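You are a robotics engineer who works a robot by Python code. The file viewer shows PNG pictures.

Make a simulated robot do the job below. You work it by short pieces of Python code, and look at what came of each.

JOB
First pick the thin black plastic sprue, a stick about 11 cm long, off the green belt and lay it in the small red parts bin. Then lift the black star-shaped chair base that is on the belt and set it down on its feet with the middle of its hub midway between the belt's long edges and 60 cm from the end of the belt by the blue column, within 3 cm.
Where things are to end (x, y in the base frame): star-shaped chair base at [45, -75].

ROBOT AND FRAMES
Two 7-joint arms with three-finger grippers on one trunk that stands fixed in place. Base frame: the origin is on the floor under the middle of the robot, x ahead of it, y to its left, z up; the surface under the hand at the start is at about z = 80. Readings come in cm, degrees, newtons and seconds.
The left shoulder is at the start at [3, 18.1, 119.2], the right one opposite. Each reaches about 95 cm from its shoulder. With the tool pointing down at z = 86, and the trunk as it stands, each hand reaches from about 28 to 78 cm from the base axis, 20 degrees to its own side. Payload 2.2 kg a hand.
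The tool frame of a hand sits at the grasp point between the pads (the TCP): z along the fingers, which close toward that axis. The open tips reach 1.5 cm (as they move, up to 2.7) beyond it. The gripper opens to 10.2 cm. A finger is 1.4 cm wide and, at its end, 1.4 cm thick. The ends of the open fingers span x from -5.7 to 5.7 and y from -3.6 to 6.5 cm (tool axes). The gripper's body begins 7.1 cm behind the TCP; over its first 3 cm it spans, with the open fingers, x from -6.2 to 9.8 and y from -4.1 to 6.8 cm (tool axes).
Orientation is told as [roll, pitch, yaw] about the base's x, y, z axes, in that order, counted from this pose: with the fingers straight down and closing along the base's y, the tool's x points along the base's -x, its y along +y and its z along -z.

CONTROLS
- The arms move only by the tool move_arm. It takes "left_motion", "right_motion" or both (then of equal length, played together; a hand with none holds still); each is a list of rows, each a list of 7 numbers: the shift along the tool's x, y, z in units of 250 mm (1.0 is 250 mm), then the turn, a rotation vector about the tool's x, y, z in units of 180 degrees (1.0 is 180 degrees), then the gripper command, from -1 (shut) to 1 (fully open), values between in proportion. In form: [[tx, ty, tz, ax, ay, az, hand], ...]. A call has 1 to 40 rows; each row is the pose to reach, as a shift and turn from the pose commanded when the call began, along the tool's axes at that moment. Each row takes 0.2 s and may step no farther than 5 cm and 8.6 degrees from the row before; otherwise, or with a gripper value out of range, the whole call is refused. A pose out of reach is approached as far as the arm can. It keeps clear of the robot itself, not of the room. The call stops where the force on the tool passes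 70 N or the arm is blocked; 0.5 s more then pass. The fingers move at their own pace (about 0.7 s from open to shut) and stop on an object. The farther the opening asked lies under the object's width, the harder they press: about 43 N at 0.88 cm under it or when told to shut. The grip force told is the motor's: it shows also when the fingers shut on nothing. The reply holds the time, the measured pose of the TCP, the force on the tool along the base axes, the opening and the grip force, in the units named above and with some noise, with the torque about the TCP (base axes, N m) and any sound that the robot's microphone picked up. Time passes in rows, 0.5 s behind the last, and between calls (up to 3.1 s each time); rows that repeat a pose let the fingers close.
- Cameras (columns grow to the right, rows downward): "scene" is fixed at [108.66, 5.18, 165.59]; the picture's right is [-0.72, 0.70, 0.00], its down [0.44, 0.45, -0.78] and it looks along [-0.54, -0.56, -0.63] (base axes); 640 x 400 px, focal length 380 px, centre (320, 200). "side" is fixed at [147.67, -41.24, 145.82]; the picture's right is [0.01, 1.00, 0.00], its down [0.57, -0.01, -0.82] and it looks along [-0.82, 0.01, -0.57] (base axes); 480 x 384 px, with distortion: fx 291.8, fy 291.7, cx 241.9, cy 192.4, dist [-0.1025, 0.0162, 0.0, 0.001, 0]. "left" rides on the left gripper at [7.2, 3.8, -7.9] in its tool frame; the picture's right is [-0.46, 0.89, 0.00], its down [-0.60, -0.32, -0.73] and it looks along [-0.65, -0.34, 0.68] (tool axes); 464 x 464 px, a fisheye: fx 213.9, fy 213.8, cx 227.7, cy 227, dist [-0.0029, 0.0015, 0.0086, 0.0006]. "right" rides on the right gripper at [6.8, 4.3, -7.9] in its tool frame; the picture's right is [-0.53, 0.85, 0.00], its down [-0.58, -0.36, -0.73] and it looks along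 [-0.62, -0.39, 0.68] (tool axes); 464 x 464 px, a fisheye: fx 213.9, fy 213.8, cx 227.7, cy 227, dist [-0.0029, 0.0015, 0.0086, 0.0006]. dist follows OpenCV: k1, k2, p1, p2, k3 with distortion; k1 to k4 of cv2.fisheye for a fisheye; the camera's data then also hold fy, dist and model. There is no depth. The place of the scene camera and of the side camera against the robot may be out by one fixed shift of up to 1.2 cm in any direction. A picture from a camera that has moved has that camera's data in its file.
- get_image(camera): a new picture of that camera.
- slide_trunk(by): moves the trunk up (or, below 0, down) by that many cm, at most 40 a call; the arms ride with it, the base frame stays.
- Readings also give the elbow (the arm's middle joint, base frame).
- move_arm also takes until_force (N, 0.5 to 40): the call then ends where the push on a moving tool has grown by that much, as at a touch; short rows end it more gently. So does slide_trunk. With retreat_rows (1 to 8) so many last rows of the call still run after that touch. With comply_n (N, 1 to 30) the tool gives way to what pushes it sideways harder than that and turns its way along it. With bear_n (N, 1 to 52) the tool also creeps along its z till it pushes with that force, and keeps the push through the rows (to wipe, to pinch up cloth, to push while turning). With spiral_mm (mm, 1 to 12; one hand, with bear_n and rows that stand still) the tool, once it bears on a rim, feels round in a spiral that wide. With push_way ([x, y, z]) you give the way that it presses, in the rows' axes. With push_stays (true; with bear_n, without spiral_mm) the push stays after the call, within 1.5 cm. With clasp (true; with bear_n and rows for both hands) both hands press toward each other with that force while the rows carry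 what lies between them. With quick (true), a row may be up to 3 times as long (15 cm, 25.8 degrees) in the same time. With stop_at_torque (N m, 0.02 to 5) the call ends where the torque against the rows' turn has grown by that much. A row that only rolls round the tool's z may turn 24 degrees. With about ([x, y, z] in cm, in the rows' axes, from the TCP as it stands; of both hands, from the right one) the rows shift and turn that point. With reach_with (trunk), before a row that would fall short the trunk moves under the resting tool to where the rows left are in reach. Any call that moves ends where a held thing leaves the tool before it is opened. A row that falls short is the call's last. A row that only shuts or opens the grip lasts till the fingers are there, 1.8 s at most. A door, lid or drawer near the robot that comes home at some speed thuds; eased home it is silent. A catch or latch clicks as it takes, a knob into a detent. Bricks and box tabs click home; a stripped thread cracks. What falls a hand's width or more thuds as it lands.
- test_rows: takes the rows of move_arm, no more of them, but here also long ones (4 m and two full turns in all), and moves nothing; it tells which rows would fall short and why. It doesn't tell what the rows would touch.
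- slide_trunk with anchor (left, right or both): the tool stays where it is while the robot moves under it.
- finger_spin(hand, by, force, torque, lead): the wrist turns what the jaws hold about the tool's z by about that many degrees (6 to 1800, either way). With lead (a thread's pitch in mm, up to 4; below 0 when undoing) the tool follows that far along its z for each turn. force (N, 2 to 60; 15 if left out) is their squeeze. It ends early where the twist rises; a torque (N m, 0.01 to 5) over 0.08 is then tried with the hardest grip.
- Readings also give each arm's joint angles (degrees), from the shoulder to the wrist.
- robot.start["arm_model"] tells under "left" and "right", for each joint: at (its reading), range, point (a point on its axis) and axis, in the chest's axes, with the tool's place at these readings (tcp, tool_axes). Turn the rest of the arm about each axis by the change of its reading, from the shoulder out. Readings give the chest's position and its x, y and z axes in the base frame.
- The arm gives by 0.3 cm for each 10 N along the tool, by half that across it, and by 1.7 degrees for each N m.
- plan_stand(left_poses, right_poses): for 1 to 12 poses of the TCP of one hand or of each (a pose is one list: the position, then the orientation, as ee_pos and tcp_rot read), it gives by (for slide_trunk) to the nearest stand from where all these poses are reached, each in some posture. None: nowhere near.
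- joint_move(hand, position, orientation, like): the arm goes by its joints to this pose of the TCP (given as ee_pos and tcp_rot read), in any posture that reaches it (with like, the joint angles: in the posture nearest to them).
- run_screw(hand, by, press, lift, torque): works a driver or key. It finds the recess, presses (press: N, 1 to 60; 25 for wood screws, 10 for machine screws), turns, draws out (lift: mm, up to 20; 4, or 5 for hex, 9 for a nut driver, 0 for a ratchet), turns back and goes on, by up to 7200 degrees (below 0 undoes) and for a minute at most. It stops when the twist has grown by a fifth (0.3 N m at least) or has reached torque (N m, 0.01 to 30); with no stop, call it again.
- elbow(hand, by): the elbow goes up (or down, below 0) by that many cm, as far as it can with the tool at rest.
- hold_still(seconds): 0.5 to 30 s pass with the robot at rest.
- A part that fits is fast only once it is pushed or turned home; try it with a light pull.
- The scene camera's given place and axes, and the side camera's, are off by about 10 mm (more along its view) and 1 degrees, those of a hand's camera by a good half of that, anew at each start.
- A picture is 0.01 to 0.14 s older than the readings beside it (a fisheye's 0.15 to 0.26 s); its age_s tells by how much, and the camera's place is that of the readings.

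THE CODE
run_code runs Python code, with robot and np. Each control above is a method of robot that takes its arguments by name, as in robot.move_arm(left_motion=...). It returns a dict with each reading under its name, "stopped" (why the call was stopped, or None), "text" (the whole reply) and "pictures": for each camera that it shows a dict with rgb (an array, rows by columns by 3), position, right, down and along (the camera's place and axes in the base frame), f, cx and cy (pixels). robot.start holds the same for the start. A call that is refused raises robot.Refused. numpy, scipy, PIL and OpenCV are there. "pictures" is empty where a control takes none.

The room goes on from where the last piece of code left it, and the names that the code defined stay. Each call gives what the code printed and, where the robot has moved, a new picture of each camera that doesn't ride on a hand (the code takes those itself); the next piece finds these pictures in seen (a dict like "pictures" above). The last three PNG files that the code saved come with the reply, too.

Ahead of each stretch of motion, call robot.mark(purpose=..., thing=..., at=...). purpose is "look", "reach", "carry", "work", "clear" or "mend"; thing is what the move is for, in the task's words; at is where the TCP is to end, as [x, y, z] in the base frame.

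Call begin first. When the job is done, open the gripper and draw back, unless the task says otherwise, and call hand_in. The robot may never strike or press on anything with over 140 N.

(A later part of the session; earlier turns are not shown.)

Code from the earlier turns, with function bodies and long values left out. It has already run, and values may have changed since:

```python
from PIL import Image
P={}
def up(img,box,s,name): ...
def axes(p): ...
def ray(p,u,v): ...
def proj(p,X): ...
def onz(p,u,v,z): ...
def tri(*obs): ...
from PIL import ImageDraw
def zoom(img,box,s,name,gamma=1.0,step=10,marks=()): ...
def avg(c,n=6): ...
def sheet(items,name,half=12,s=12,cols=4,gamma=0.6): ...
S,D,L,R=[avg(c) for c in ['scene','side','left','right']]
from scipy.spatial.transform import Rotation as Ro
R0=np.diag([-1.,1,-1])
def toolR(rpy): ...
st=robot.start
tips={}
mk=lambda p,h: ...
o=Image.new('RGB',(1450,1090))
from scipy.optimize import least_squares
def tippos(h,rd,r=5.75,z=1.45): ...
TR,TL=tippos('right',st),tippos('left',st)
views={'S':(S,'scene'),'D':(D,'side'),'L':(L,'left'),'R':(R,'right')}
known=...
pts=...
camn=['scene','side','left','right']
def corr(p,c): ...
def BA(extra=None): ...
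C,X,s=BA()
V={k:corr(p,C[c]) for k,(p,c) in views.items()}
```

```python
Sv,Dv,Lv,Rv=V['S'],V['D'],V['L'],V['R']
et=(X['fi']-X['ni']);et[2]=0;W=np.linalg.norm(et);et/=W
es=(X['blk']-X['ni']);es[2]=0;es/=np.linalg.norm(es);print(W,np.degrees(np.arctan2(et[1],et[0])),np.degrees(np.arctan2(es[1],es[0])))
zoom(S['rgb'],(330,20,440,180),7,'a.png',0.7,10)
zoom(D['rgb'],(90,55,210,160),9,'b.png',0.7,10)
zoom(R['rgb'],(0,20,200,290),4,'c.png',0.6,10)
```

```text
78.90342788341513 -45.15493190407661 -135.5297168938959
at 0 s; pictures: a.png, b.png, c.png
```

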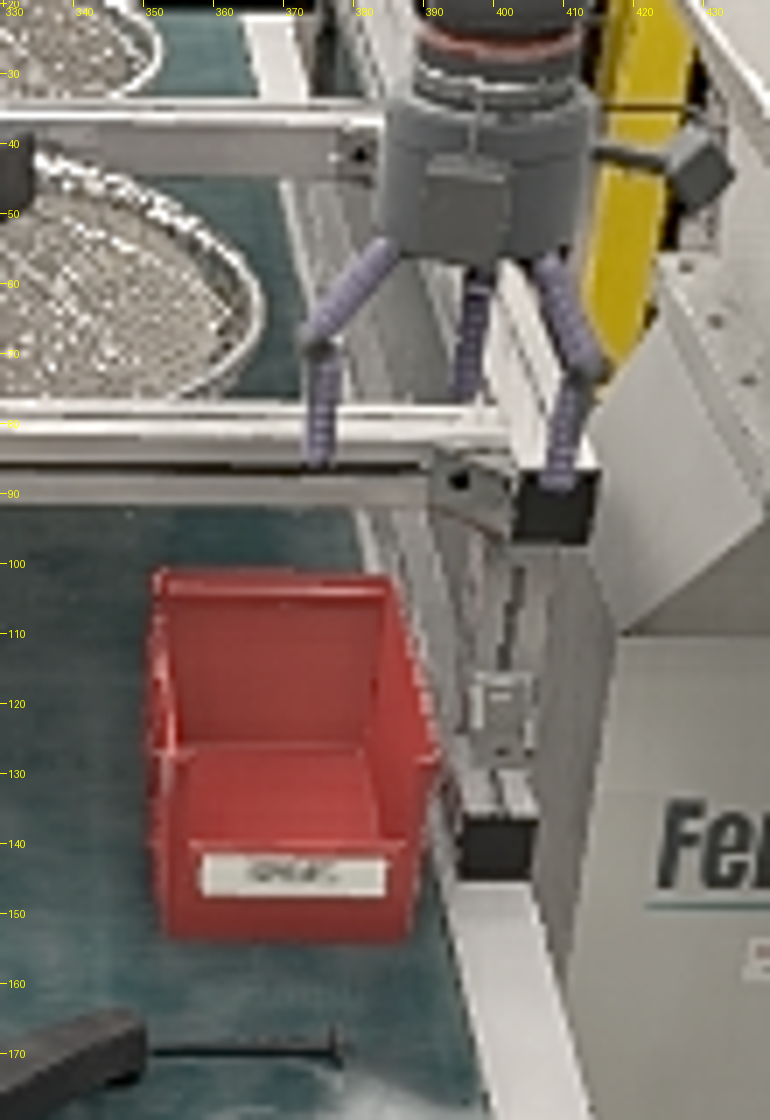

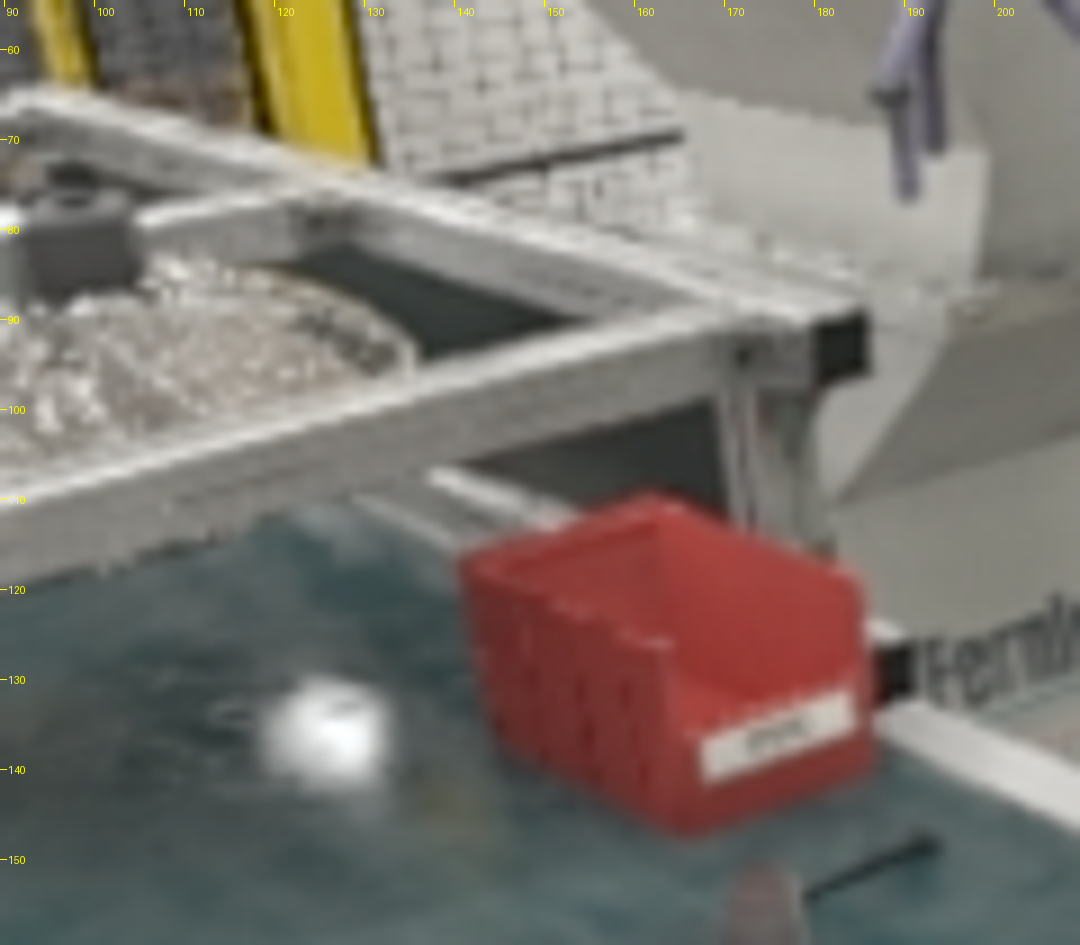

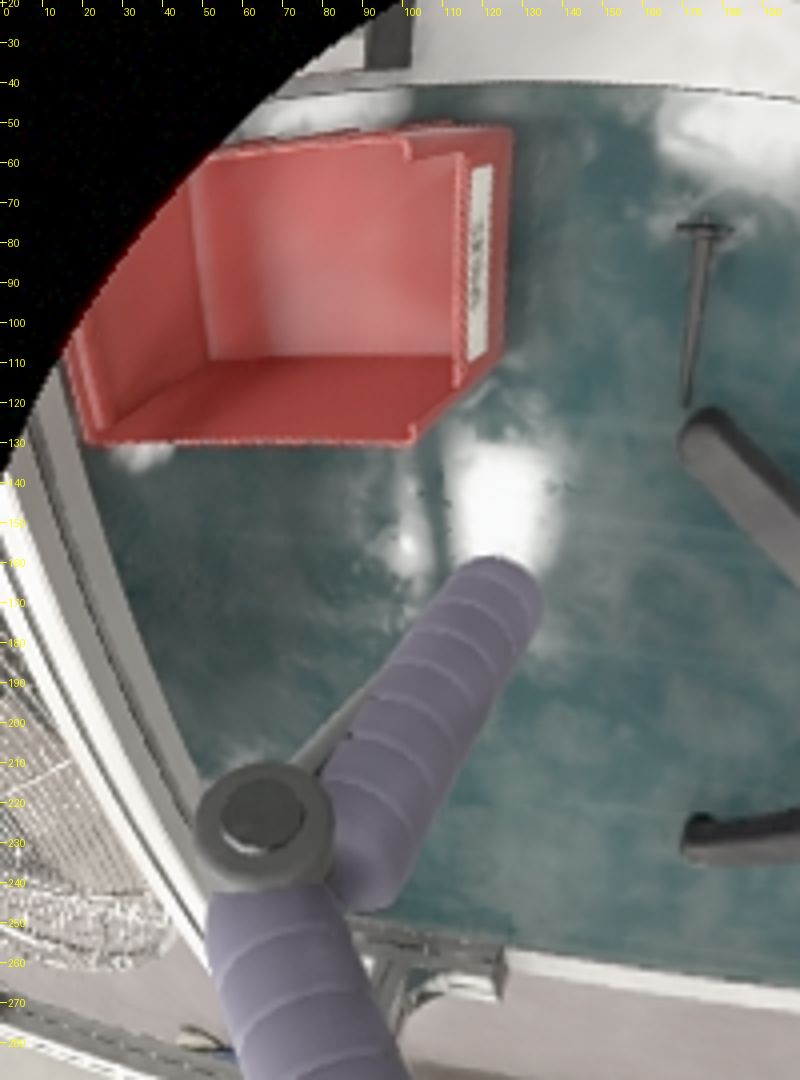

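```python
a=np.radians(-45.35);et=np.array([np.cos(a),np.sin(a),0]);es=np.array([np.sin(a),-np.cos(a),0]);O=np.r_[X['ni'][:2],0];ez=np.array([0,0,1.])
def B(x): x=np.array(x)-O; return np.array([x@es,x@et,x[2]])
def iB(s,t,z): return O+s*es+t*et+z*ez
def T(*o):
    x,e=tri(*o); return x,B(x),e
for n in X: print(n,B(X[n]))
print('cap',T((Sv,409,92),(Dv,183,93)))
print('bolt',T((Sv,395.2,88.2),(Dv,172,93.5)))
print('lipL',T((Sv,357,140),(Rv,113.5,116)))
print('lipR',T((Sv,387,140),(Rv,114,58)))
print('floorBL',T((Sv,356,125.7),(Rv,51.5,109)))
print('floorBR',T((Sv,381.5,126),(Rv,47,62)))
# crossbar lower front edge: plane from right cam, ray from scene
def pl(p,a,b):
    o,d1=ray(p,*a);_,d2=ray(p,*b);n=np.cross(d1,d2);return o,n/np.linalg.norm(n)
def hit(p,uv,P_):
    o,d=ray(p,*uv);return o+d*((P_[0]-o)@P_[1])/(d@P_[1])
print('bar low',B(hit(Sv,(360,91.5),pl(Rv,(23,140),(45,205)))))
print('bar top',B(hit(Sv,(360,82),pl(Rv,(7.5,150),(37,220)))))
zb=80.2
print('sprue',[ (onz(Rv,u,v,z),B(onz(Rv,u,v,z))) for u,v,z in [(175.7,76.3,80.6),(171,121,80.4),(168.5,76,80.6),(183,77,80.6),(176,73,80.6)]])
# feet
for n,o in {'near-bin':[(Sv,346,165.5),(Rv,174.5,131),(Dv,174.5,151.5)],'near-rail':[(Sv,390,226),(Dv,240.5,166),(Rv,327.5,115),(Lv,52,141.5)],'end':[(Sv,298,282),(Dv,230.5,214),(Lv,127,230.5)],'far':[(Sv,208,229),(Dv,127,228.5),(Rv,262,258)],'farback':[(Sv,254.5,166),(Dv,108.5,181),(Rv,173.5,232)]}.items():
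    x,b,e=T(*o); d=x-X['hub'];print(n,x,b,e,np.hypot(*d[:2]),np.degrees(np.arctan2(d[1],d[0])))
zoom(S['rgb'],(480,100,640,290),5,'a.png',0.7,10)
zoom(D['rgb'],(325,15,405,125),9,'b.png',0.7,10)
zoom(R['rgb'],(220,170,310,250),12,'c.png',0.6,10)
```

```text
hub [52.96 36.44 90.24]
head [79.84  8.38 80.72]
binFL [91.29 17.17 80.26]
binFR [91.39  3.4  80.45]
binTBL [114.16  17.77  92.51]
binTBR [112.91   3.53  93.12]
binTFL [91.   17.37 92.78]
binTFR [90.91  3.41 92.73]
ni [ 0.    0.   80.55]
no [ 0.04 -5.27 80.55]
fi [-0.27 78.9  80.54]
fo [-0.26 83.43 80.54]
blk [97.69 -0.31 80.56]
blk2 [98.11 -0.22 84.7 ]
cap (array([-13.51, -72.16, 103.47]), array([100.11,  -3.34, 103.47]), [0.15, 0.15])
bolt (array([-12.33, -77.99, 103.6 ]), array([103.37,   1.64, 103.6 ]), [0.2, 0.2])
lipL (array([  6.87, -79.79,  87.13]), array([90.98, 16.41, 87.13]), [0.28, 0.28])
lipR (array([ -1.89, -71.37,  86.99]), array([91.28,  4.26, 86.99]), [0.05, 0.05])
floorBL (array([ -8.05, -93.86,  82.63]), array([111.48,  15.93,  82.63]), [0.65, 0.65])
floorBR (array([-16.83, -86.03,  81.91]), array([112.22,   4.19,  81.91]), [0.28, 0.28])
bar low [103.36  15.36 101.83]
bar top [103.61  15.61 105.64]
sprue [(array([  9.13, -66.23,  80.6 ]), array([79.84,  8.35, 80.6 ])), (array([ 16.98, -73.82,  80.4 ]), array([79.59, 19.27, 80.4 ])), (array([  8.09, -67.41,  80.6 ]), array([81.41,  8.46, 80.6 ])), (array([ 10.24, -65.09,  80.6 ]), array([78.25,  8.31, 80.6 ])), (array([  8.57, -65.73,  80.6 ]), array([79.89,  7.6 , 80.6 ]))]
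near-bin [ 19.01 -73.48  83.67] [77.9  20.45 83.67] [0.26, 0.12, 0.19] 29.631460370961648 -168.01732584797605
near-rail [ 33.22 -41.33  82.95] [45.2   7.56 82.95] [0.42, 0.27, 0.26, 0.55] 29.905630166197042 119.60907366835669
end [ 67.93 -44.93  83.03] [23.04 34.52 83.03] [0.21, 0.2, 0.23] 29.980516960057795 48.33191330567274
far [ 75.   -79.41  83.05] [42.25 64.02 83.05] [0.27, 0.09, 0.35] 29.580753434355564 -24.114979868113497
farback [ 44.73 -97.02  83.39] [76.15 55.27 83.39] [0.31, 0.19, 0.22] 29.8674321452009 -96.2724562268764
at 0 s; pictures: a.png, b.png, c.png
```

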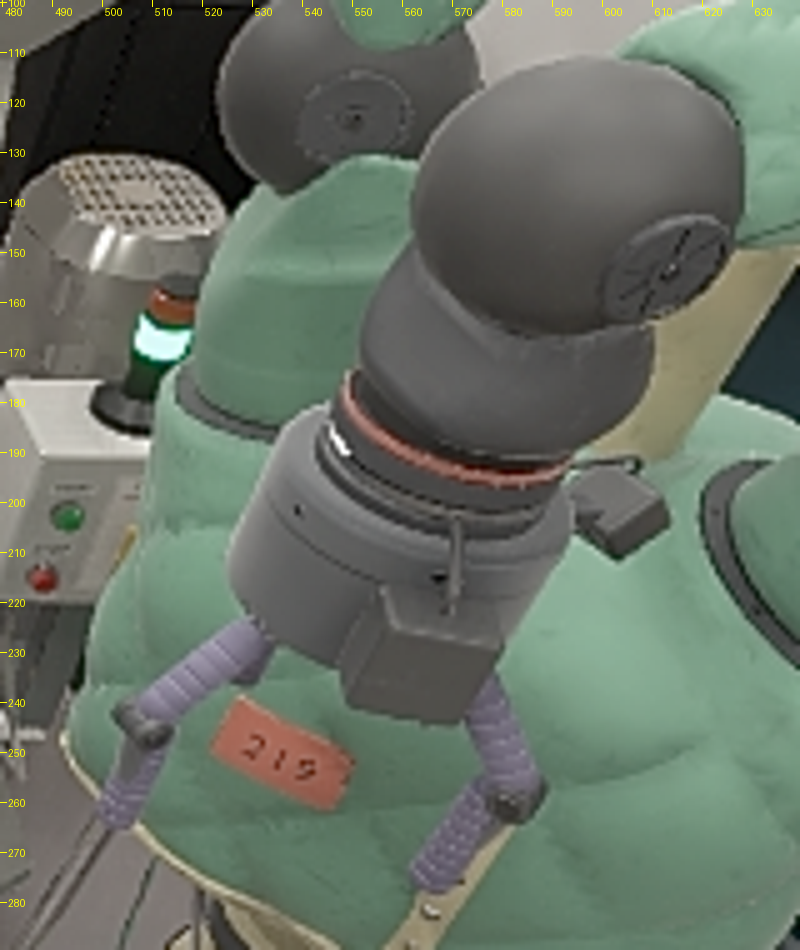

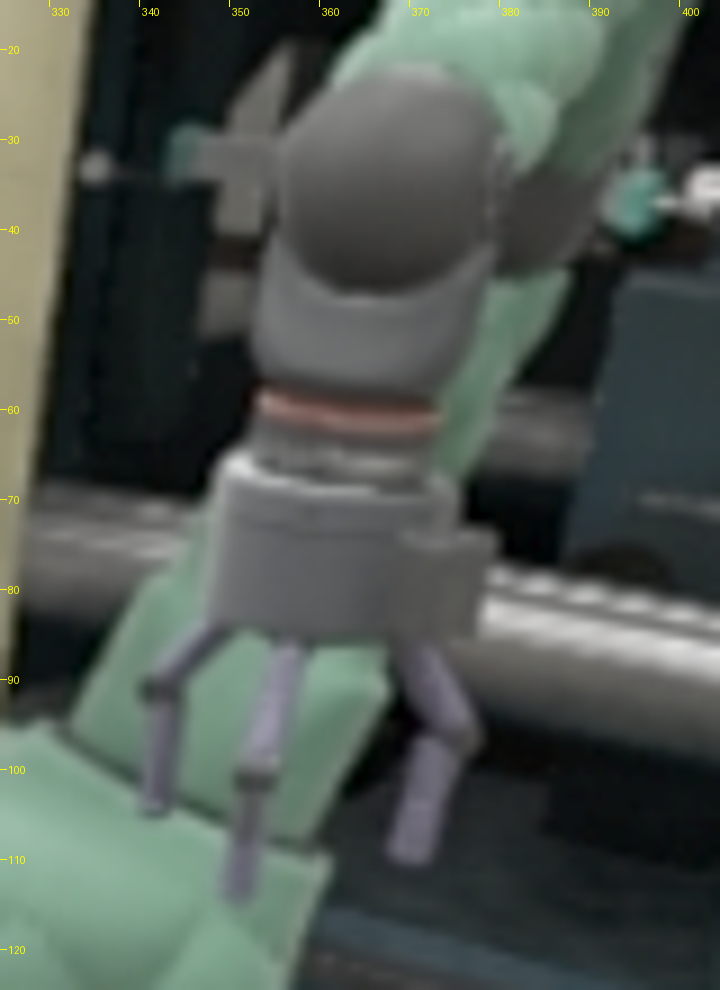

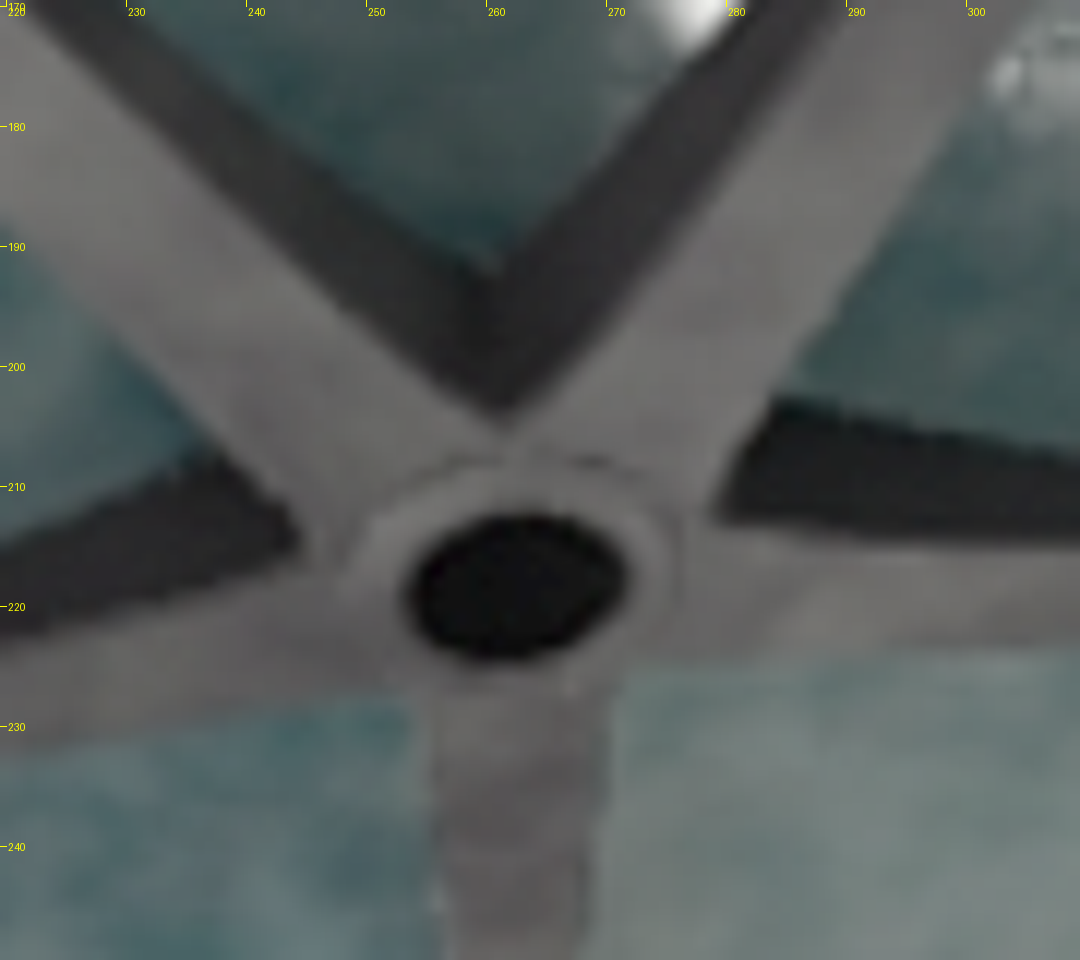

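```python
from scipy.interpolate import PchipInterpolator
G=lambda w: float(np.clip(2*w/10.2-1,-1,1))
cur={'p':np.array(st['right_ee_pos']),'rpy':np.array(st['right_tcp_rot']),'w':10.0}
def rows_from(states,base=None):
    b=base or cur; Rb=toolR(b['rpy']); out=[]
    for q in states:
        d=Rb.T@(q[:3]-b['p'])/25.; rv=Ro.from_matrix(Rb.T@toolR(q[3:6])).as_rotvec()/np.pi
        out.append([*map(float,d),*map(float,rv),G(q[6])])
    return out
def path(wps,v=3.5,wv=6.5,base=None,nmin=3):
    b=base or cur
    Q=np.array([np.r_[b['p'],b['rpy'],b['w']]]+[np.r_[p,r,w] for p,r,w in wps],float)
    seg=np.maximum(np.linalg.norm(np.diff(Q[:,:3],axis=0),axis=1)/v,np.linalg.norm(np.diff(Q[:,3:6],axis=0),axis=1)/wv)+1e-6
    u=np.r_[0,np.cumsum(seg)]; f=PchipInterpolator(u,Q)
    n=max(nmin,int(np.ceil(u[-1]+2)))
    wt=np.minimum(1,np.minimum(np.arange(1,n+1),np.arange(n,0,-1))/3.)
    return f(np.cumsum(wt)/wt.sum()*u[-1])
def show(r):
    print('t',r['clock'],'stopped',r['stopped'],{k:r[k] for k in r if k.startswith('right_')})
    for l in r['text'].split('\n'):
        if not l.startswith(('left_','right_','clock','chest axes')): print('  ',l)
def go(states,**kw):
    r=robot.move_arm(right_motion=rows_from(states),**kw)
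    q=states[-1]
    if r['stopped']: cur.update(p=np.array(r['right_ee_pos']),rpy=np.array(q[3:6]),w=q[6])
    else: cur.update(p=np.array(q[:3]),rpy=np.array(q[3:6]),w=q[6])
    show(r); return r
gp=iB(79.75,12.1,88)
S1=path([(gp+[0,0,5],[0,0,-44],3.6),(gp,[0,0,-44],3.6)])
print(S1)
print(robot.test_rows(right_motion=rows_from(S1))['text'])
poses=[[*iB(79.75,12.1,82.8),0,0,-44],[*iB(97.2,9.4,83.2),0,0,-105],[*iB(97.2,9.4,93),0,0,-105],[48,-67.3,88,0,0,-30],[48,-67.3,98,0,0,-30],[45,-75,88,0,0,-30],[45,-75,98,0,0,-30]]
print(robot.plan_stand(right_poses=poses)['text'])
print(robot.test_rows(right_motion=rows_from([np.r_[p,3.6] for p in poses]))['text'])
```

```text
[[ 16.41 -59.5  120.29   0.19   0.09  -2.85   9.59]
 [ 15.81 -60.73 118.41   0.16   0.08  -8.3    8.79]
 [ 14.97 -62.45 115.54   0.13   0.06 -15.84   7.7 ]
 [ 14.21 -63.98 112.62   0.1    0.05 -22.59   6.71]
 [ 13.56 -65.32 109.66   0.07   0.04 -28.5    5.85]
 [ 13.   -66.46 106.66   0.05   0.02 -33.53   5.12]
 [ 12.54 -67.39 103.63   0.03   0.01 -37.62   4.53]
 [ 12.19 -68.1  100.58   0.01   0.01 -40.74   4.07]
 [ 11.96 -68.58  97.49   0.01   0.   -42.85   3.77]
 [ 11.84 -68.81  94.38   0.     0.   -43.89   3.62]
 [ 11.83 -68.84  91.24   0.     0.   -44.     3.6 ]
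 [ 11.83 -68.84  89.08   0.     0.   -44.     3.6 ]
 [ 11.83 -68.84  88.     0.     0.   -44.     3.6 ]]
every row is in reach
by: None
every row is in reach
at 0 s; pictures: scene, side
```

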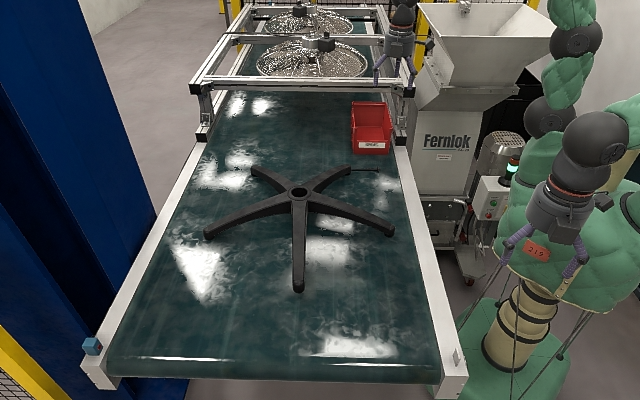

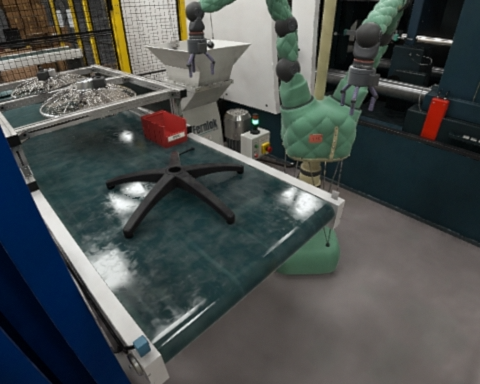

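```python
for p in poses: print(np.array(p),robot.plan_stand(right_poses=[p])['text'].split('\n')[0])
for p in [[46,-76.5,88],[47,-78,88],[48.5,-80,88],[45,-75,86]]:
    print(p,robot.test_rows(right_motion=rows_from([np.r_[p,0,0,-30,3.6]]))['text'])
# hub details
zt=90.24
for nm,uv in {'boreL':(253.3,219.5),'boreR':(271.5,217),'boreT':(262.5,212.3),'boreB':(262,224.3),'ringL':(248,218),'ringR':(276,215),'ringT':(262,207.3)}.items():
    x=onz(Rv,*uv,zt)-X['hub'];print(nm,np.hypot(*x[:2]))
for nm,uv in {'n1':(261.3,205.3),'n2':(244.8,215.5),'n3':(278.7,212.8)}.items():
    x=onz(Rv,*uv,89.7)-X['hub'];print(nm,np.hypot(*x[:2]),np.degrees(np.arctan2(x[1],x[0])))
```

```text
[ 11.83 -68.84  82.8    0.     0.   -44.  ] by: 0.0
[  -2.48  -79.18   83.2     0.      0.   -105.  ] by: -10.0
[  -2.48  -79.18   93.      0.      0.   -105.  ] by: 0.0
[ 48.  -67.3  88.    0.    0.  -30. ] by: 0.0
[ 48.  -67.3  98.    0.    0.  -30. ] by: 0.0
[ 45 -75  88   0   0 -30] by: None
[ 45 -75  98   0   0 -30] by: None
[46, -76.5, 88] every row is in reach
[47, -78, 88] right hand would fall short: row 1 (row 1: the arm is stretched; short by 2.5 cm and 2.0 degrees; no clear posture reaches the last pose from here; it does with the tool turned by [-15.0, -26.0, 0.0] degrees about the base axes; with reach_with the robot looks for a place from which the rows are in reach)
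[48.5, -80, 88] right hand would fall short: row 1 (row 1: the arm is stretched; short by 5.7 cm and 4.0 degrees; no clear posture reaches the last pose from here; it does with the tool turned by [-15.0, -26.0, 0.0] degrees about the base axes; with reach_with the robot looks for a place from which the rows are in reach)
[45, -75, 86] every row is in reach
boreL 2.345997917435836
boreR 2.425043072373672
boreT 2.178258745118307
boreB 2.2406711387332887
ringL 3.7344084058522595
ringR 3.6661766770927113
ringT 3.8994167898354917
n1 4.092613095800299 156.7915075274427
n2 4.571426891580437 -128.93211588153457
n3 4.483996051697594 77.17199187562483
at 0 s; pictures: scene, side
```

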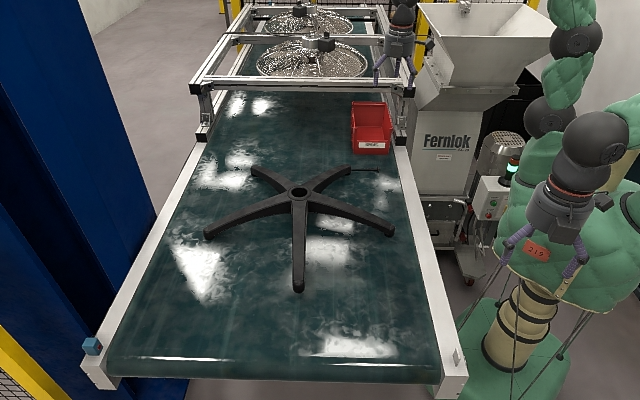

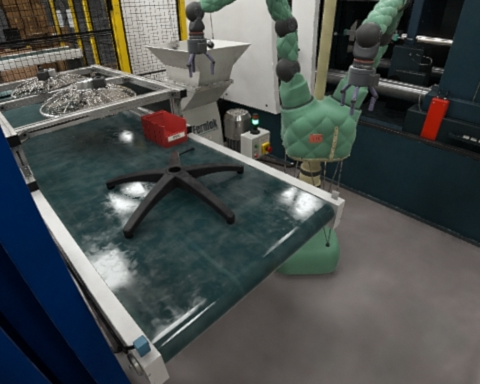

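```python
robot.mark(purpose='reach',thing='thin black plastic sprue',at=[float(gp[0]),float(gp[1]),83.0])
r=go(S1)
R1=avg('right',4);R1v=corr(R1,C['right']);rd1=r
zoom(R1['rgb'],(0,0,464,464),2,'a.png',0.7,20,[proj(R1v,x) for x in [[9.13,-66.23,80.6],[16.98,-73.82,80.4],[gp[0],gp[1],80.2]]]+[proj(R1v,x) for x in tippos('right',r,r['right_width']/2+.75,2.65)])
zoom(R1['rgb'],(140,70,330,260),6,'b.png',0.6,10)
```

```text
t 4.0 stopped None {'right_ee_pos': [11.71, -68.74, 88.22], 'right_tcp_rot': [-0.1, 0.2, -44.0], 'right_wrist_force': [-1.2, 0.4, 0.3], 'right_ft_torque': [-0.01, 0.0, 0.0], 'right_width': 3.45, 'right_finger_force': 0.1, 'right_joint angles': [80.4, 18.0, 26.2, 84.7, -6.2, 31.4, -31.6], 'right_elbow': [6.61, -47.58, 138.75]}
   right joints allow a turn about the tool's z of: [200.0, -140.0]
   trunk travel left (down, up): [-27.7, 26.3]
   chest position: [0.21, -0.28, 119.08]
at 4 s; pictures: scene, side, a.png, b.png
```

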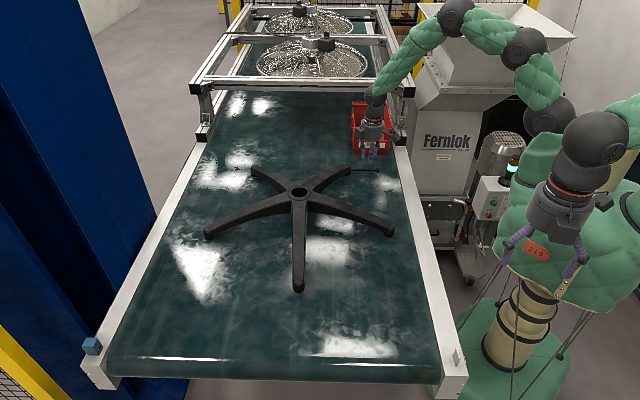

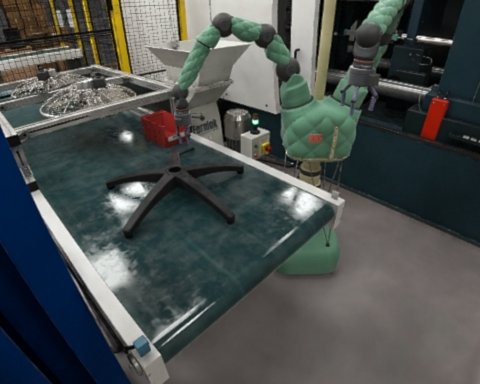

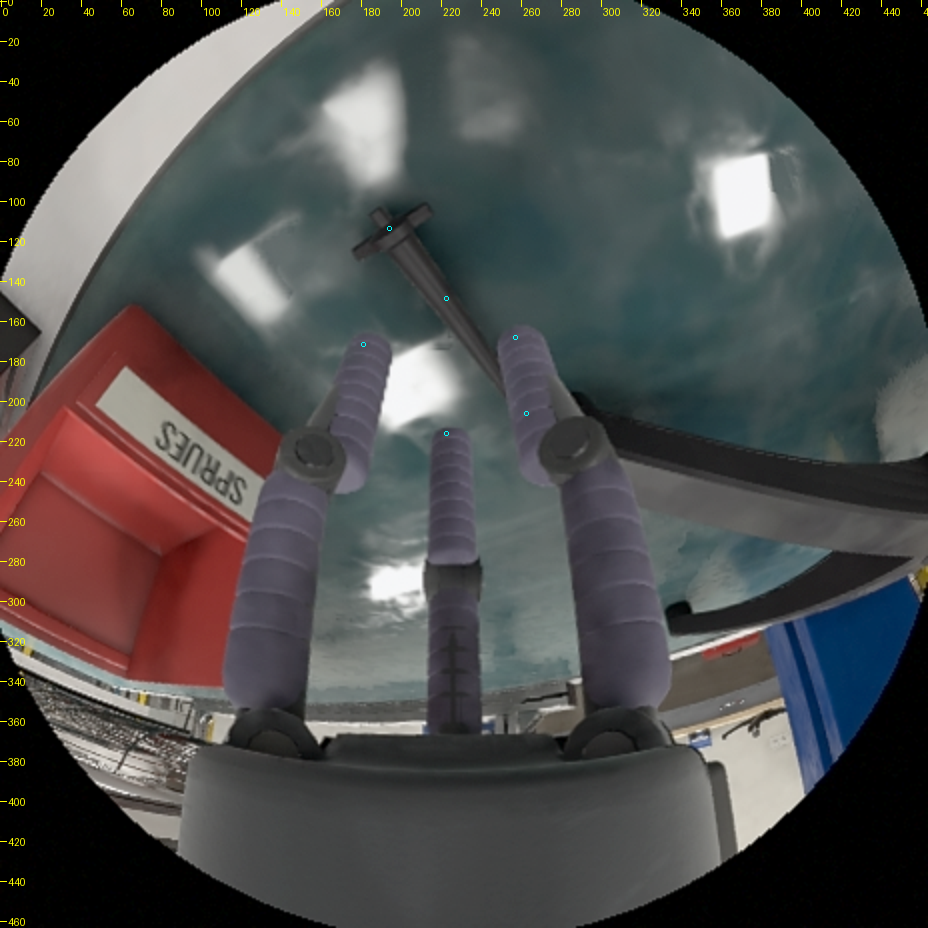

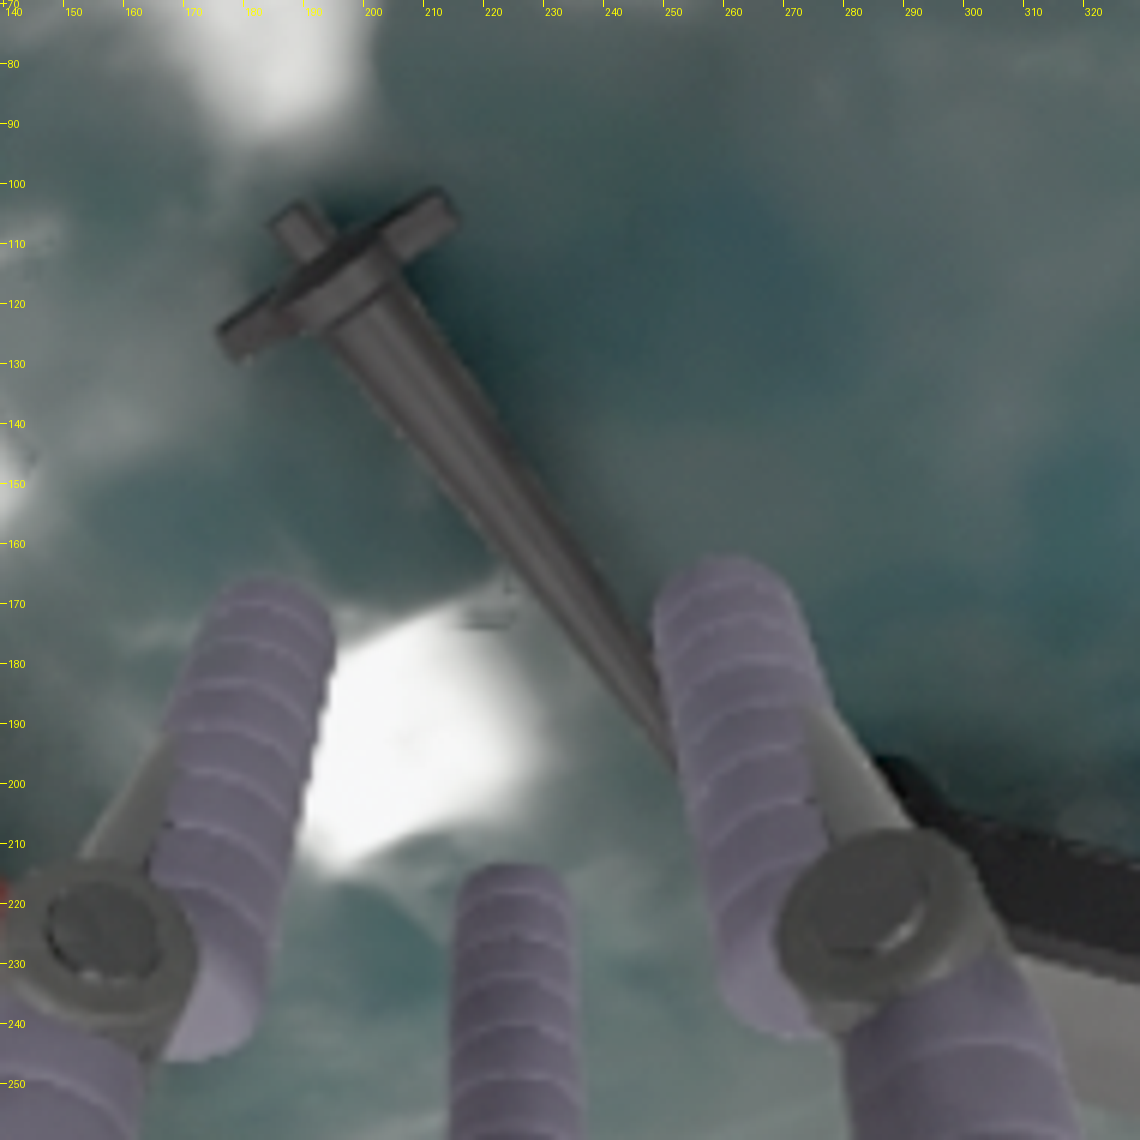

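```python
rr=robot.get_image(camera='right');print(rr.keys(), rr['text'])
for i in range(3):
    q=robot.get_image(camera='right')['pictures']['right'];print(q['position'],q['along'])
def mount(p,rd):
    Rm=toolR(rd['right_tcp_rot']);return Rm.T@(p['position']-rd['right_ee_pos']),axes(p)@Rm
np.set_printoptions(precision=3)
print(mount(R,st),mount(R1,rd1))
np.set_printoptions(precision=2)
print(T((R1v,195.7,115.3),(Rv,175.7,76.3),(Sv,377.3,169.2),(Dv,192,148.3)))
for u,v,z in [(195.7,115.3,80.8),(225,155,80.65),(250,188,80.5),(187,104.5,80.8),(177,127,80.8),(214,103.5,80.8)]:
    x=onz(R1v,u,v,z);print(x,B(x))
print('binFR',T((R1v,65,152),(Rv,127.3,52),(Sv,388,153.7),(Dv,186.7,140)))
print('width',np.linalg.norm(onz(R1v,217,155,80.65)-onz(R1v,227.5,147.5,80.65)))
zoom(R1['rgb'],(0,130,150,360),5,'b.png',0.7,10)
```

```text
dict_keys(['stopped', 'text', 'taken', 'pictures']) taken
[ 10.03 -61.    96.1 ] [ 0.17 -0.71 -0.68]
[ 10.03 -61.    96.1 ] [ 0.17 -0.71 -0.68]
[ 10.03 -61.    96.1 ] [ 0.17 -0.71 -0.68]
(array([ 6.874,  4.387, -7.783]), array([[-0.534,  0.845,  0.001],
       [-0.576, -0.363, -0.733],
       [-0.619, -0.392,  0.68 ]])) (array([ 6.613,  4.387, -7.865]), array([[-0.535,  0.845, -0.004],
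       [-0.575, -0.367, -0.731],
       [-0.619, -0.389,  0.682]]))
(array([  9.21, -66.27,  80.76]), array([79.81,  8.43, 80.76]), [0.07, 0.1, 0.01, 0.05])
[  9.28 -66.28  80.8 ] [79.77  8.48 80.8 ]
[ 12.09 -69.14  80.65] [79.78 12.5  80.65]
[ 15.06 -71.94  80.5 ] [79.64 16.58 80.5 ]
[  8.53 -65.57  80.8 ] [79.8   7.45 80.8 ]
[  8.06 -67.43  80.8 ] [81.44  8.45 80.8 ]
[ 10.36 -65.14  80.8 ] [78.2   8.44 80.8 ]
binFR (array([ -2.67, -70.84,  80.41]), array([91.47,  3.33, 80.41]), [0.11, 0.17, 0.28, 0.13])
width 1.0625475674039413
at 4 s; pictures: b.png
```

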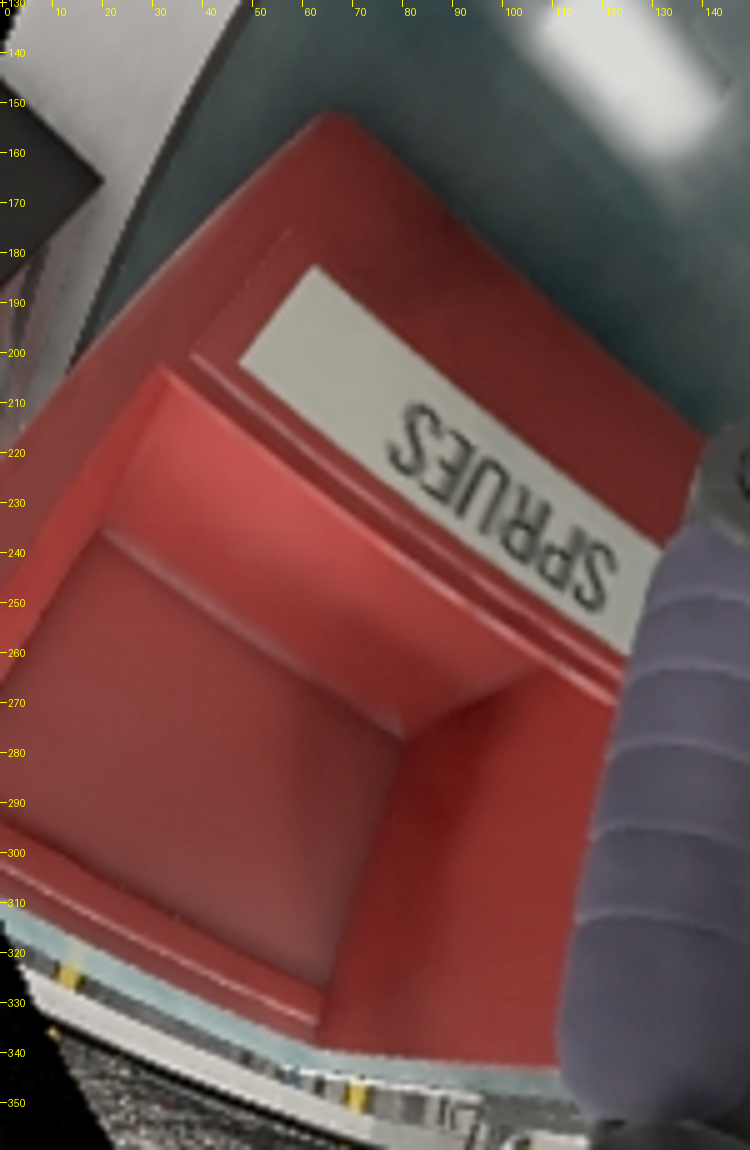

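```python
def line(p,rpy=None,w=None,n=6):
    a=np.r_[cur['p'],cur['rpy'],cur['w']];b=np.r_[p,cur['rpy'] if rpy is None else rpy,cur['w'] if w is None else w]
    return np.array([a+(b-a)*k/n for k in range(1,n+1)])
g1=iB(80.15,12.0,82.8)
robot.mark(purpose='reach',thing='thin black plastic sprue',at=g1.tolist())
r=go(line(g1,[0,0,-44.3],n=10),until_force=4)
R2=avg('right',2)
zoom(R2['rgb'],(140,100,330,290),5,'b.png',0.6,10)
```

```text
t 6.6 stopped None {'right_ee_pos': [11.26, -69.17, 83.0], 'right_tcp_rot': [-0.1, 0.2, -44.0], 'right_wrist_force': [0.4, -0.4, -0.5], 'right_ft_torque': [0.0, 0.02, 0.01], 'right_width': 3.45, 'right_finger_force': 0.0, 'right_joint angles': [81.1, 24.4, 27.3, 80.8, -6.4, 27.7, -32.0], 'right_elbow': [6.78, -49.76, 134.79]}
   right joints allow a turn about the tool's z of: [200.0, -140.0]
   trunk travel left (down, up): [-27.7, 26.3]
   chest position: [0.21, -0.3, 119.08]
at 7 s; pictures: scene, side, b.png
```

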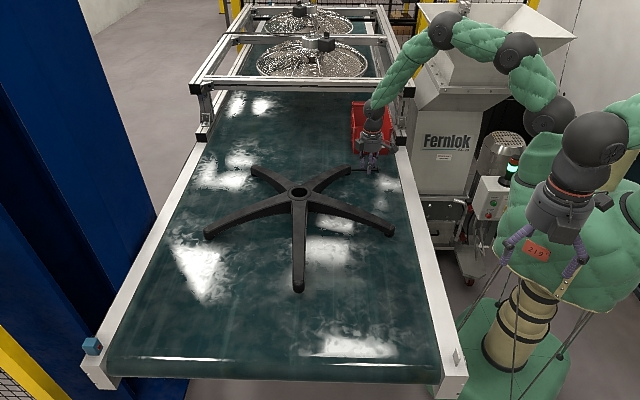

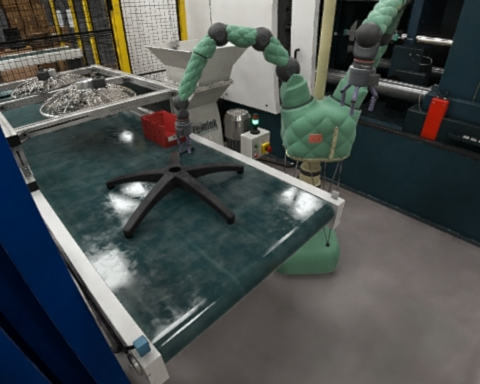

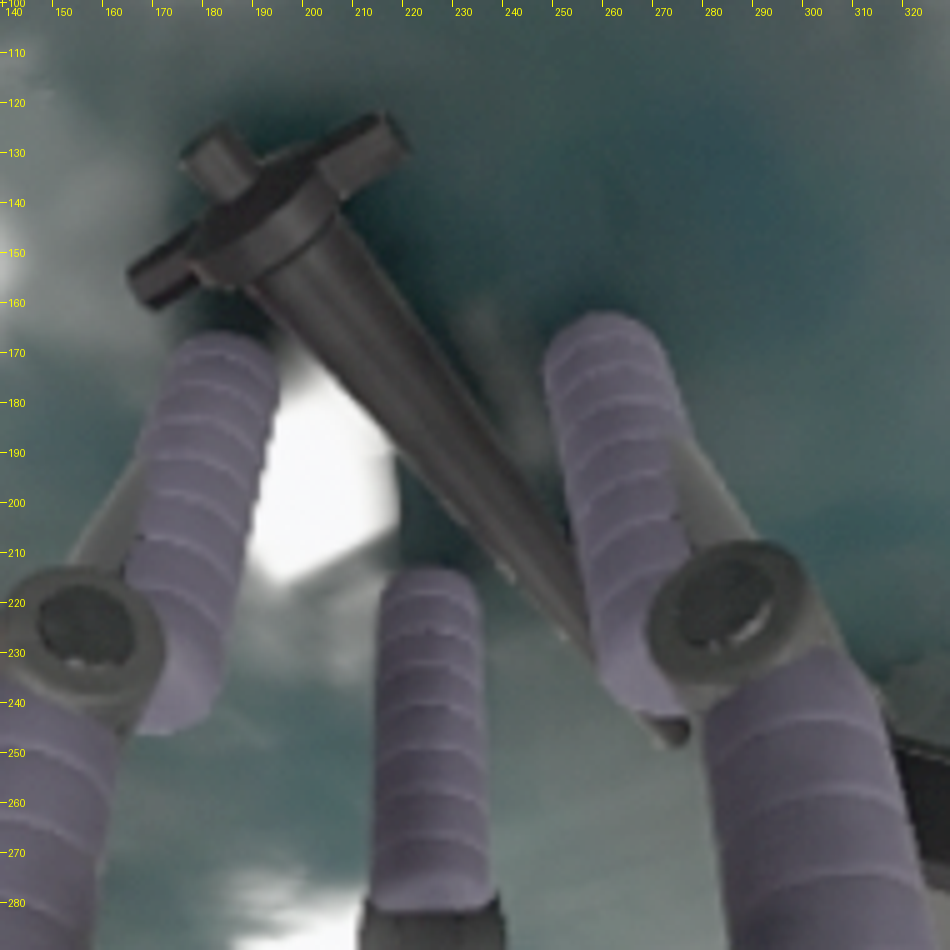

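```python
R2v=corr(R2,C['right']);print(R2['position'],g1)
for z in (80.2,80.5,80.8,81.1):
    print(z,np.linalg.norm(onz(R1v,177,127,z)-onz(R1v,214.5,103.3,z)),np.linalg.norm(onz(R2v,167.7,157.5,z)-onz(R2v,219.3,126.2,z)),onz(R1v,195.7,115.2,z),onz(R2v,193.5,141.8,z))
print(onz(R2v,275.5,247,80.3),B(onz(R2v,275.5,247,80.3)))
```

```text
[  9.47 -61.17  90.81] [ 11.48 -69.05  82.8 ]
80.2 3.4068827868105553 3.3628444284654297 [  9.24 -66.47  80.2 ] [  9.14 -66.37  80.2 ]
80.5 3.3415459141185324 3.2653987542381597 [  9.26 -66.37  80.5 ] [  9.15 -66.22  80.5 ]
80.8 3.2762090414265104 3.167953080010871 [  9.27 -66.27  80.8 ] [  9.17 -66.08  80.8 ]
81.1 3.2108721687344866 3.070507405783603 [  9.29 -66.17  81.1 ] [  9.18 -65.94  81.1 ]
[ 16.75 -73.67  80.3 ] [79.65 18.99 80.3 ]
at 7 s; pictures: none, as the robot has not moved
```

```python
g2=g1+[0.1,0.05,-0.35]
robot.mark(purpose='reach',thing='thin black plastic sprue',at=g2.tolist())
r=go(line(g2,w=3.0,n=2),until_force=3)
if r['right_wrist_force'][2]<6:
    r=go(line(cur['p'],w=1.15,n=1).repeat(2,0))
R3=avg('right',2)
zoom(R3['rgb'],(140,100,330,290),5,'b.png',0.6,10)
```

```text
t 8.0 stopped stopped in row 2 (right hand): the force on the tool changed by as much as was asked; the commanded pose now lies on the row's line, as far along as the tool got {'right_ee_pos': [11.49, -69.0, 82.73], 'right_tcp_rot': [0.0, -0.1, -44.4], 'right_wrist_force': [0.1, 0.2, 0.1], 'right_ft_torque': [-0.03, -0.01, 0.0], 'right_width': 2.71, 'right_finger_force': 0.0, 'right_joint angles': [81.1, 24.5, 27.5, 80.9, -6.3, 27.2, -31.7], 'right_elbow': [6.89, -50.0, 134.72]}
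   right joints allow a turn about the tool's z of: [200.0, -140.0]
   trunk travel left (down, up): [-27.7, 26.3]
   chest position: [0.21, -0.29, 119.08]
   stopped in row 2 (right hand): the force on the tool changed by as much as was asked; the commanded pose now lies on the row's line, as far along as the tool got
t 8.9 stopped None {'right_ee_pos': [11.51, -69.02, 82.74], 'right_tcp_rot': [0.0, 0.0, -44.4], 'right_wrist_force': [-0.4, -0.3, 0.2], 'right_mean force': [-0.01, 0.14, -0.3], 'right_ft_torque': [0.01, 0.03, -0.02], 'right_width': 1.4, 'right_finger_force': 19.7, 'right_joint angles': [81.1, 24.5, 27.5, 80.8, -6.4, 27.3, -31.6], 'right_elbow': [6.84, -49.91, 135.1]}
   right joints allow a turn about the tool's z of: [200.0, -140.0]
   trunk travel left (down, up): [-27.7, 26.3]
   chest position: [0.21, -0.3, 119.08]
at 9 s; pictures: scene, side, b.png
```

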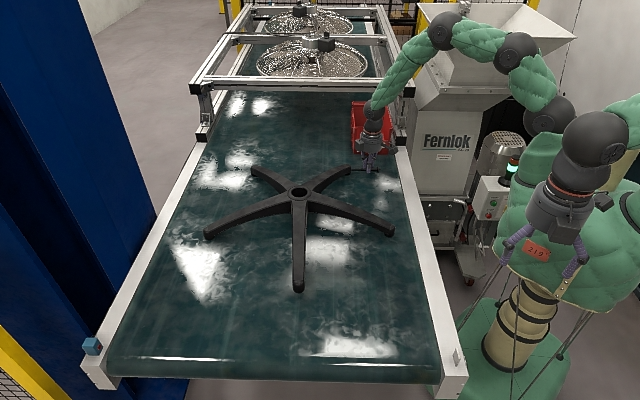

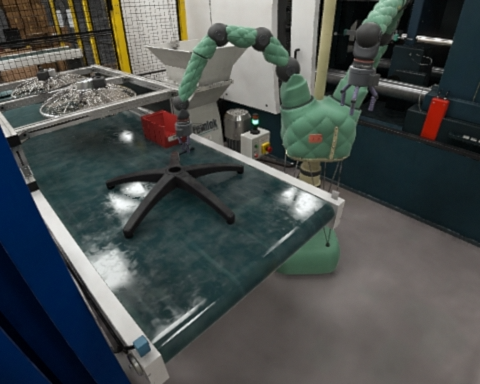

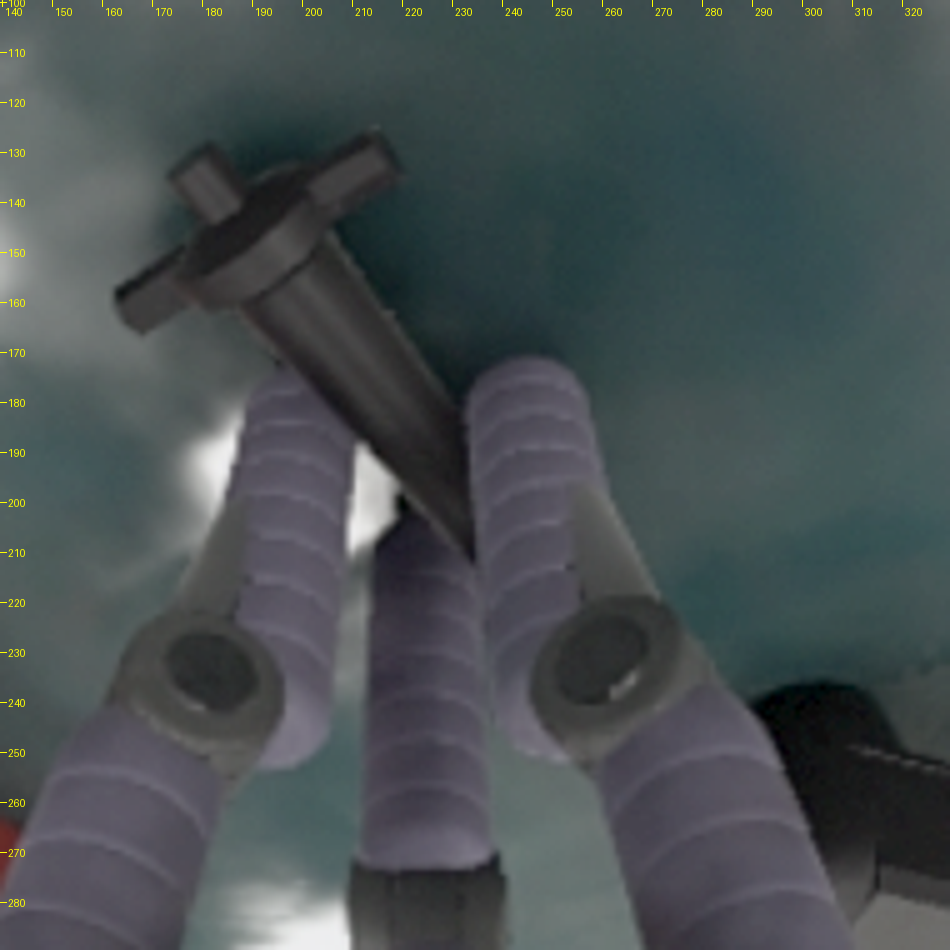

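```python
def tilt(yaw,deg,toward):
    ax=np.cross(ez,toward)
    return (Ro.from_rotvec(np.radians(deg)*ax)*Ro.from_euler('z',yaw,degrees=True)).as_euler('xyz',degrees=True)
ob=tilt(-108,3,-es);print(ob,B(O-toolR(ob)[:,2]))
w=1.15
S2=path([(iB(80.5,11.7,86.2),[0,0,-47],w),(iB(85,10.2,91.8),tilt(-82,1.5,-es),w),(iB(92.5,9.5,92.6),tilt(-105,3,-es),w),(iB(96.8,9.4,91.0),ob,w),(iB(97.4,9.4,86.5),ob,w)],v=2.6,wv=7)
def grip_pts(w=1.4,stick=True):
    P_=[]
    for a in np.radians(np.arange(0,360,15)):
        for z in np.arange(-7.1,-27,-1.): P_.append([4.15*np.cos(a),4.15*np.sin(a),z])
    def box(ang,r0,r1,hw,z0,z1):
        u=np.array([np.cos(np.radians(ang)),np.sin(np.radians(ang)),0]);v=np.cross(ez,u)
        for r_ in np.linspace(r0,r1,4):
            for l in np.linspace(-hw,hw,5):
                for z in np.linspace(z0,z1,6): P_.append(u*r_+v*l+ez*z)
    box(150,4,6.1,1.9,-7.1,-11.7);box(32.3,7.3,10.7,1.3,-7.1,-11.2);box(32.3,4,8,.4,-9.8,-11)
    for a in (90,210,330): box(a,w/2,w/2+1.4,.7,2.7,-2);box(a,w/2,w/2+2.4,.9,-1.5,-7)
    if stick:
        for x in np.linspace(-7.1,4.6,20): P_.append([x,.4,2.7])
        P_+= [[3.6,2.1,2.2],[3.6,-1.3,2.2]]
    return np.array(P_)
obs={'wallR':([91,3.2,80],[113.6,4.0,92.8]),'wallL':([91,16.7,80],[113.6,17.5,92.8]),'lip':([90.8,3.2,80],[91.9,17.5,87.2]),'flR':([91,3.2,80],[91.7,4.5,92.8]),'flL':([91,16.2,80],[91.7,17.5,92.8]),'bar':([103.2,-2,101.5],[108,80,105.8]),'siderail':([98,-5.5,101.3],[200,-.3,105.8]),'post':([102,-5.5,80],[108,-.3,102])}
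def clear(states,Pp):
    out={k:99 for k in obs}
    for q in states:
        Wp=q[:3]+Pp@toolR(q[3:6]).T-O; Bp=np.c_[Wp@es,Wp@et,Wp[:,2]]
        for k,(lo,hi) in obs.items():
            out[k]=min(out[k],round(float(np.linalg.norm(np.maximum(0,np.maximum(lo-Bp,Bp-hi)),axis=1).min()),2))
    return out
print(len(S2),clear(S2,grip_pts()),clear([np.r_[iB(97.4,9.4,83.2),ob,w]],grip_pts()))
print(robot.test_rows(right_motion=rows_from(S2))['text'])
if min(clear(S2,grip_pts()).values())>0.9:
    robot.mark(purpose='carry',thing='thin black plastic sprue',at=iB(97.4,9.4,83.3).tolist())
    r=go(S2)
    R4=avg('right',3);R4v=corr(R4,C['right'])
    zoom(R4['rgb'],(0,0,464,464),2,'a.png',0.7,20,[proj(R4v,iB(s_,t_,92.7)) for s_ in np.arange(91,114,2) for t_ in (3.7,17)])
```

```text
[  -1.38   -2.66 -107.97] [-0.05 -0.    1.  ]
16 {'wallR': 1.48, 'wallL': 1.44, 'lip': 1.18, 'flR': 2.09, 'flL': 1.17, 'bar': 1.73, 'siderail': 5.67, 'post': 6.75} {'wallR': 1.25, 'wallL': 1.14, 'lip': 1.38, 'flR': 3.0, 'flL': 4.44, 'bar': 2.61, 'siderail': 5.68, 'post': 6.75}
every row is in reach
t 11.9 stopped stopped in row 13 (right hand): the held thing left the tool; the commanded pose is now the measured one {'right_ee_pos': [-1.45, -78.2, 91.78], 'right_tcp_rot': [-1.2, -2.6, -107.5], 'right_wrist_force': [-0.1, 0.2, 0.2], 'right_ft_torque': [0.05, -0.01, 0.0], 'right_width': 0.92, 'right_finger_force': 0.1, 'right_joint angles': [94.0, 25.6, 19.4, 70.2, -0.3, 42.4, 13.9], 'right_elbow': [1.08, -49.89, 136.92]}
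   right joints allow a turn about the tool's z of: [150.0, -180.0]
   trunk travel left (down, up): [-27.7, 26.3]
   chest position: [0.14, -0.38, 119.16]
   heard: thud
   stopped in row 13 (right hand): the held thing left the tool; the commanded pose is now the measured one
at 13 s; pictures: scene, side, a.png
```

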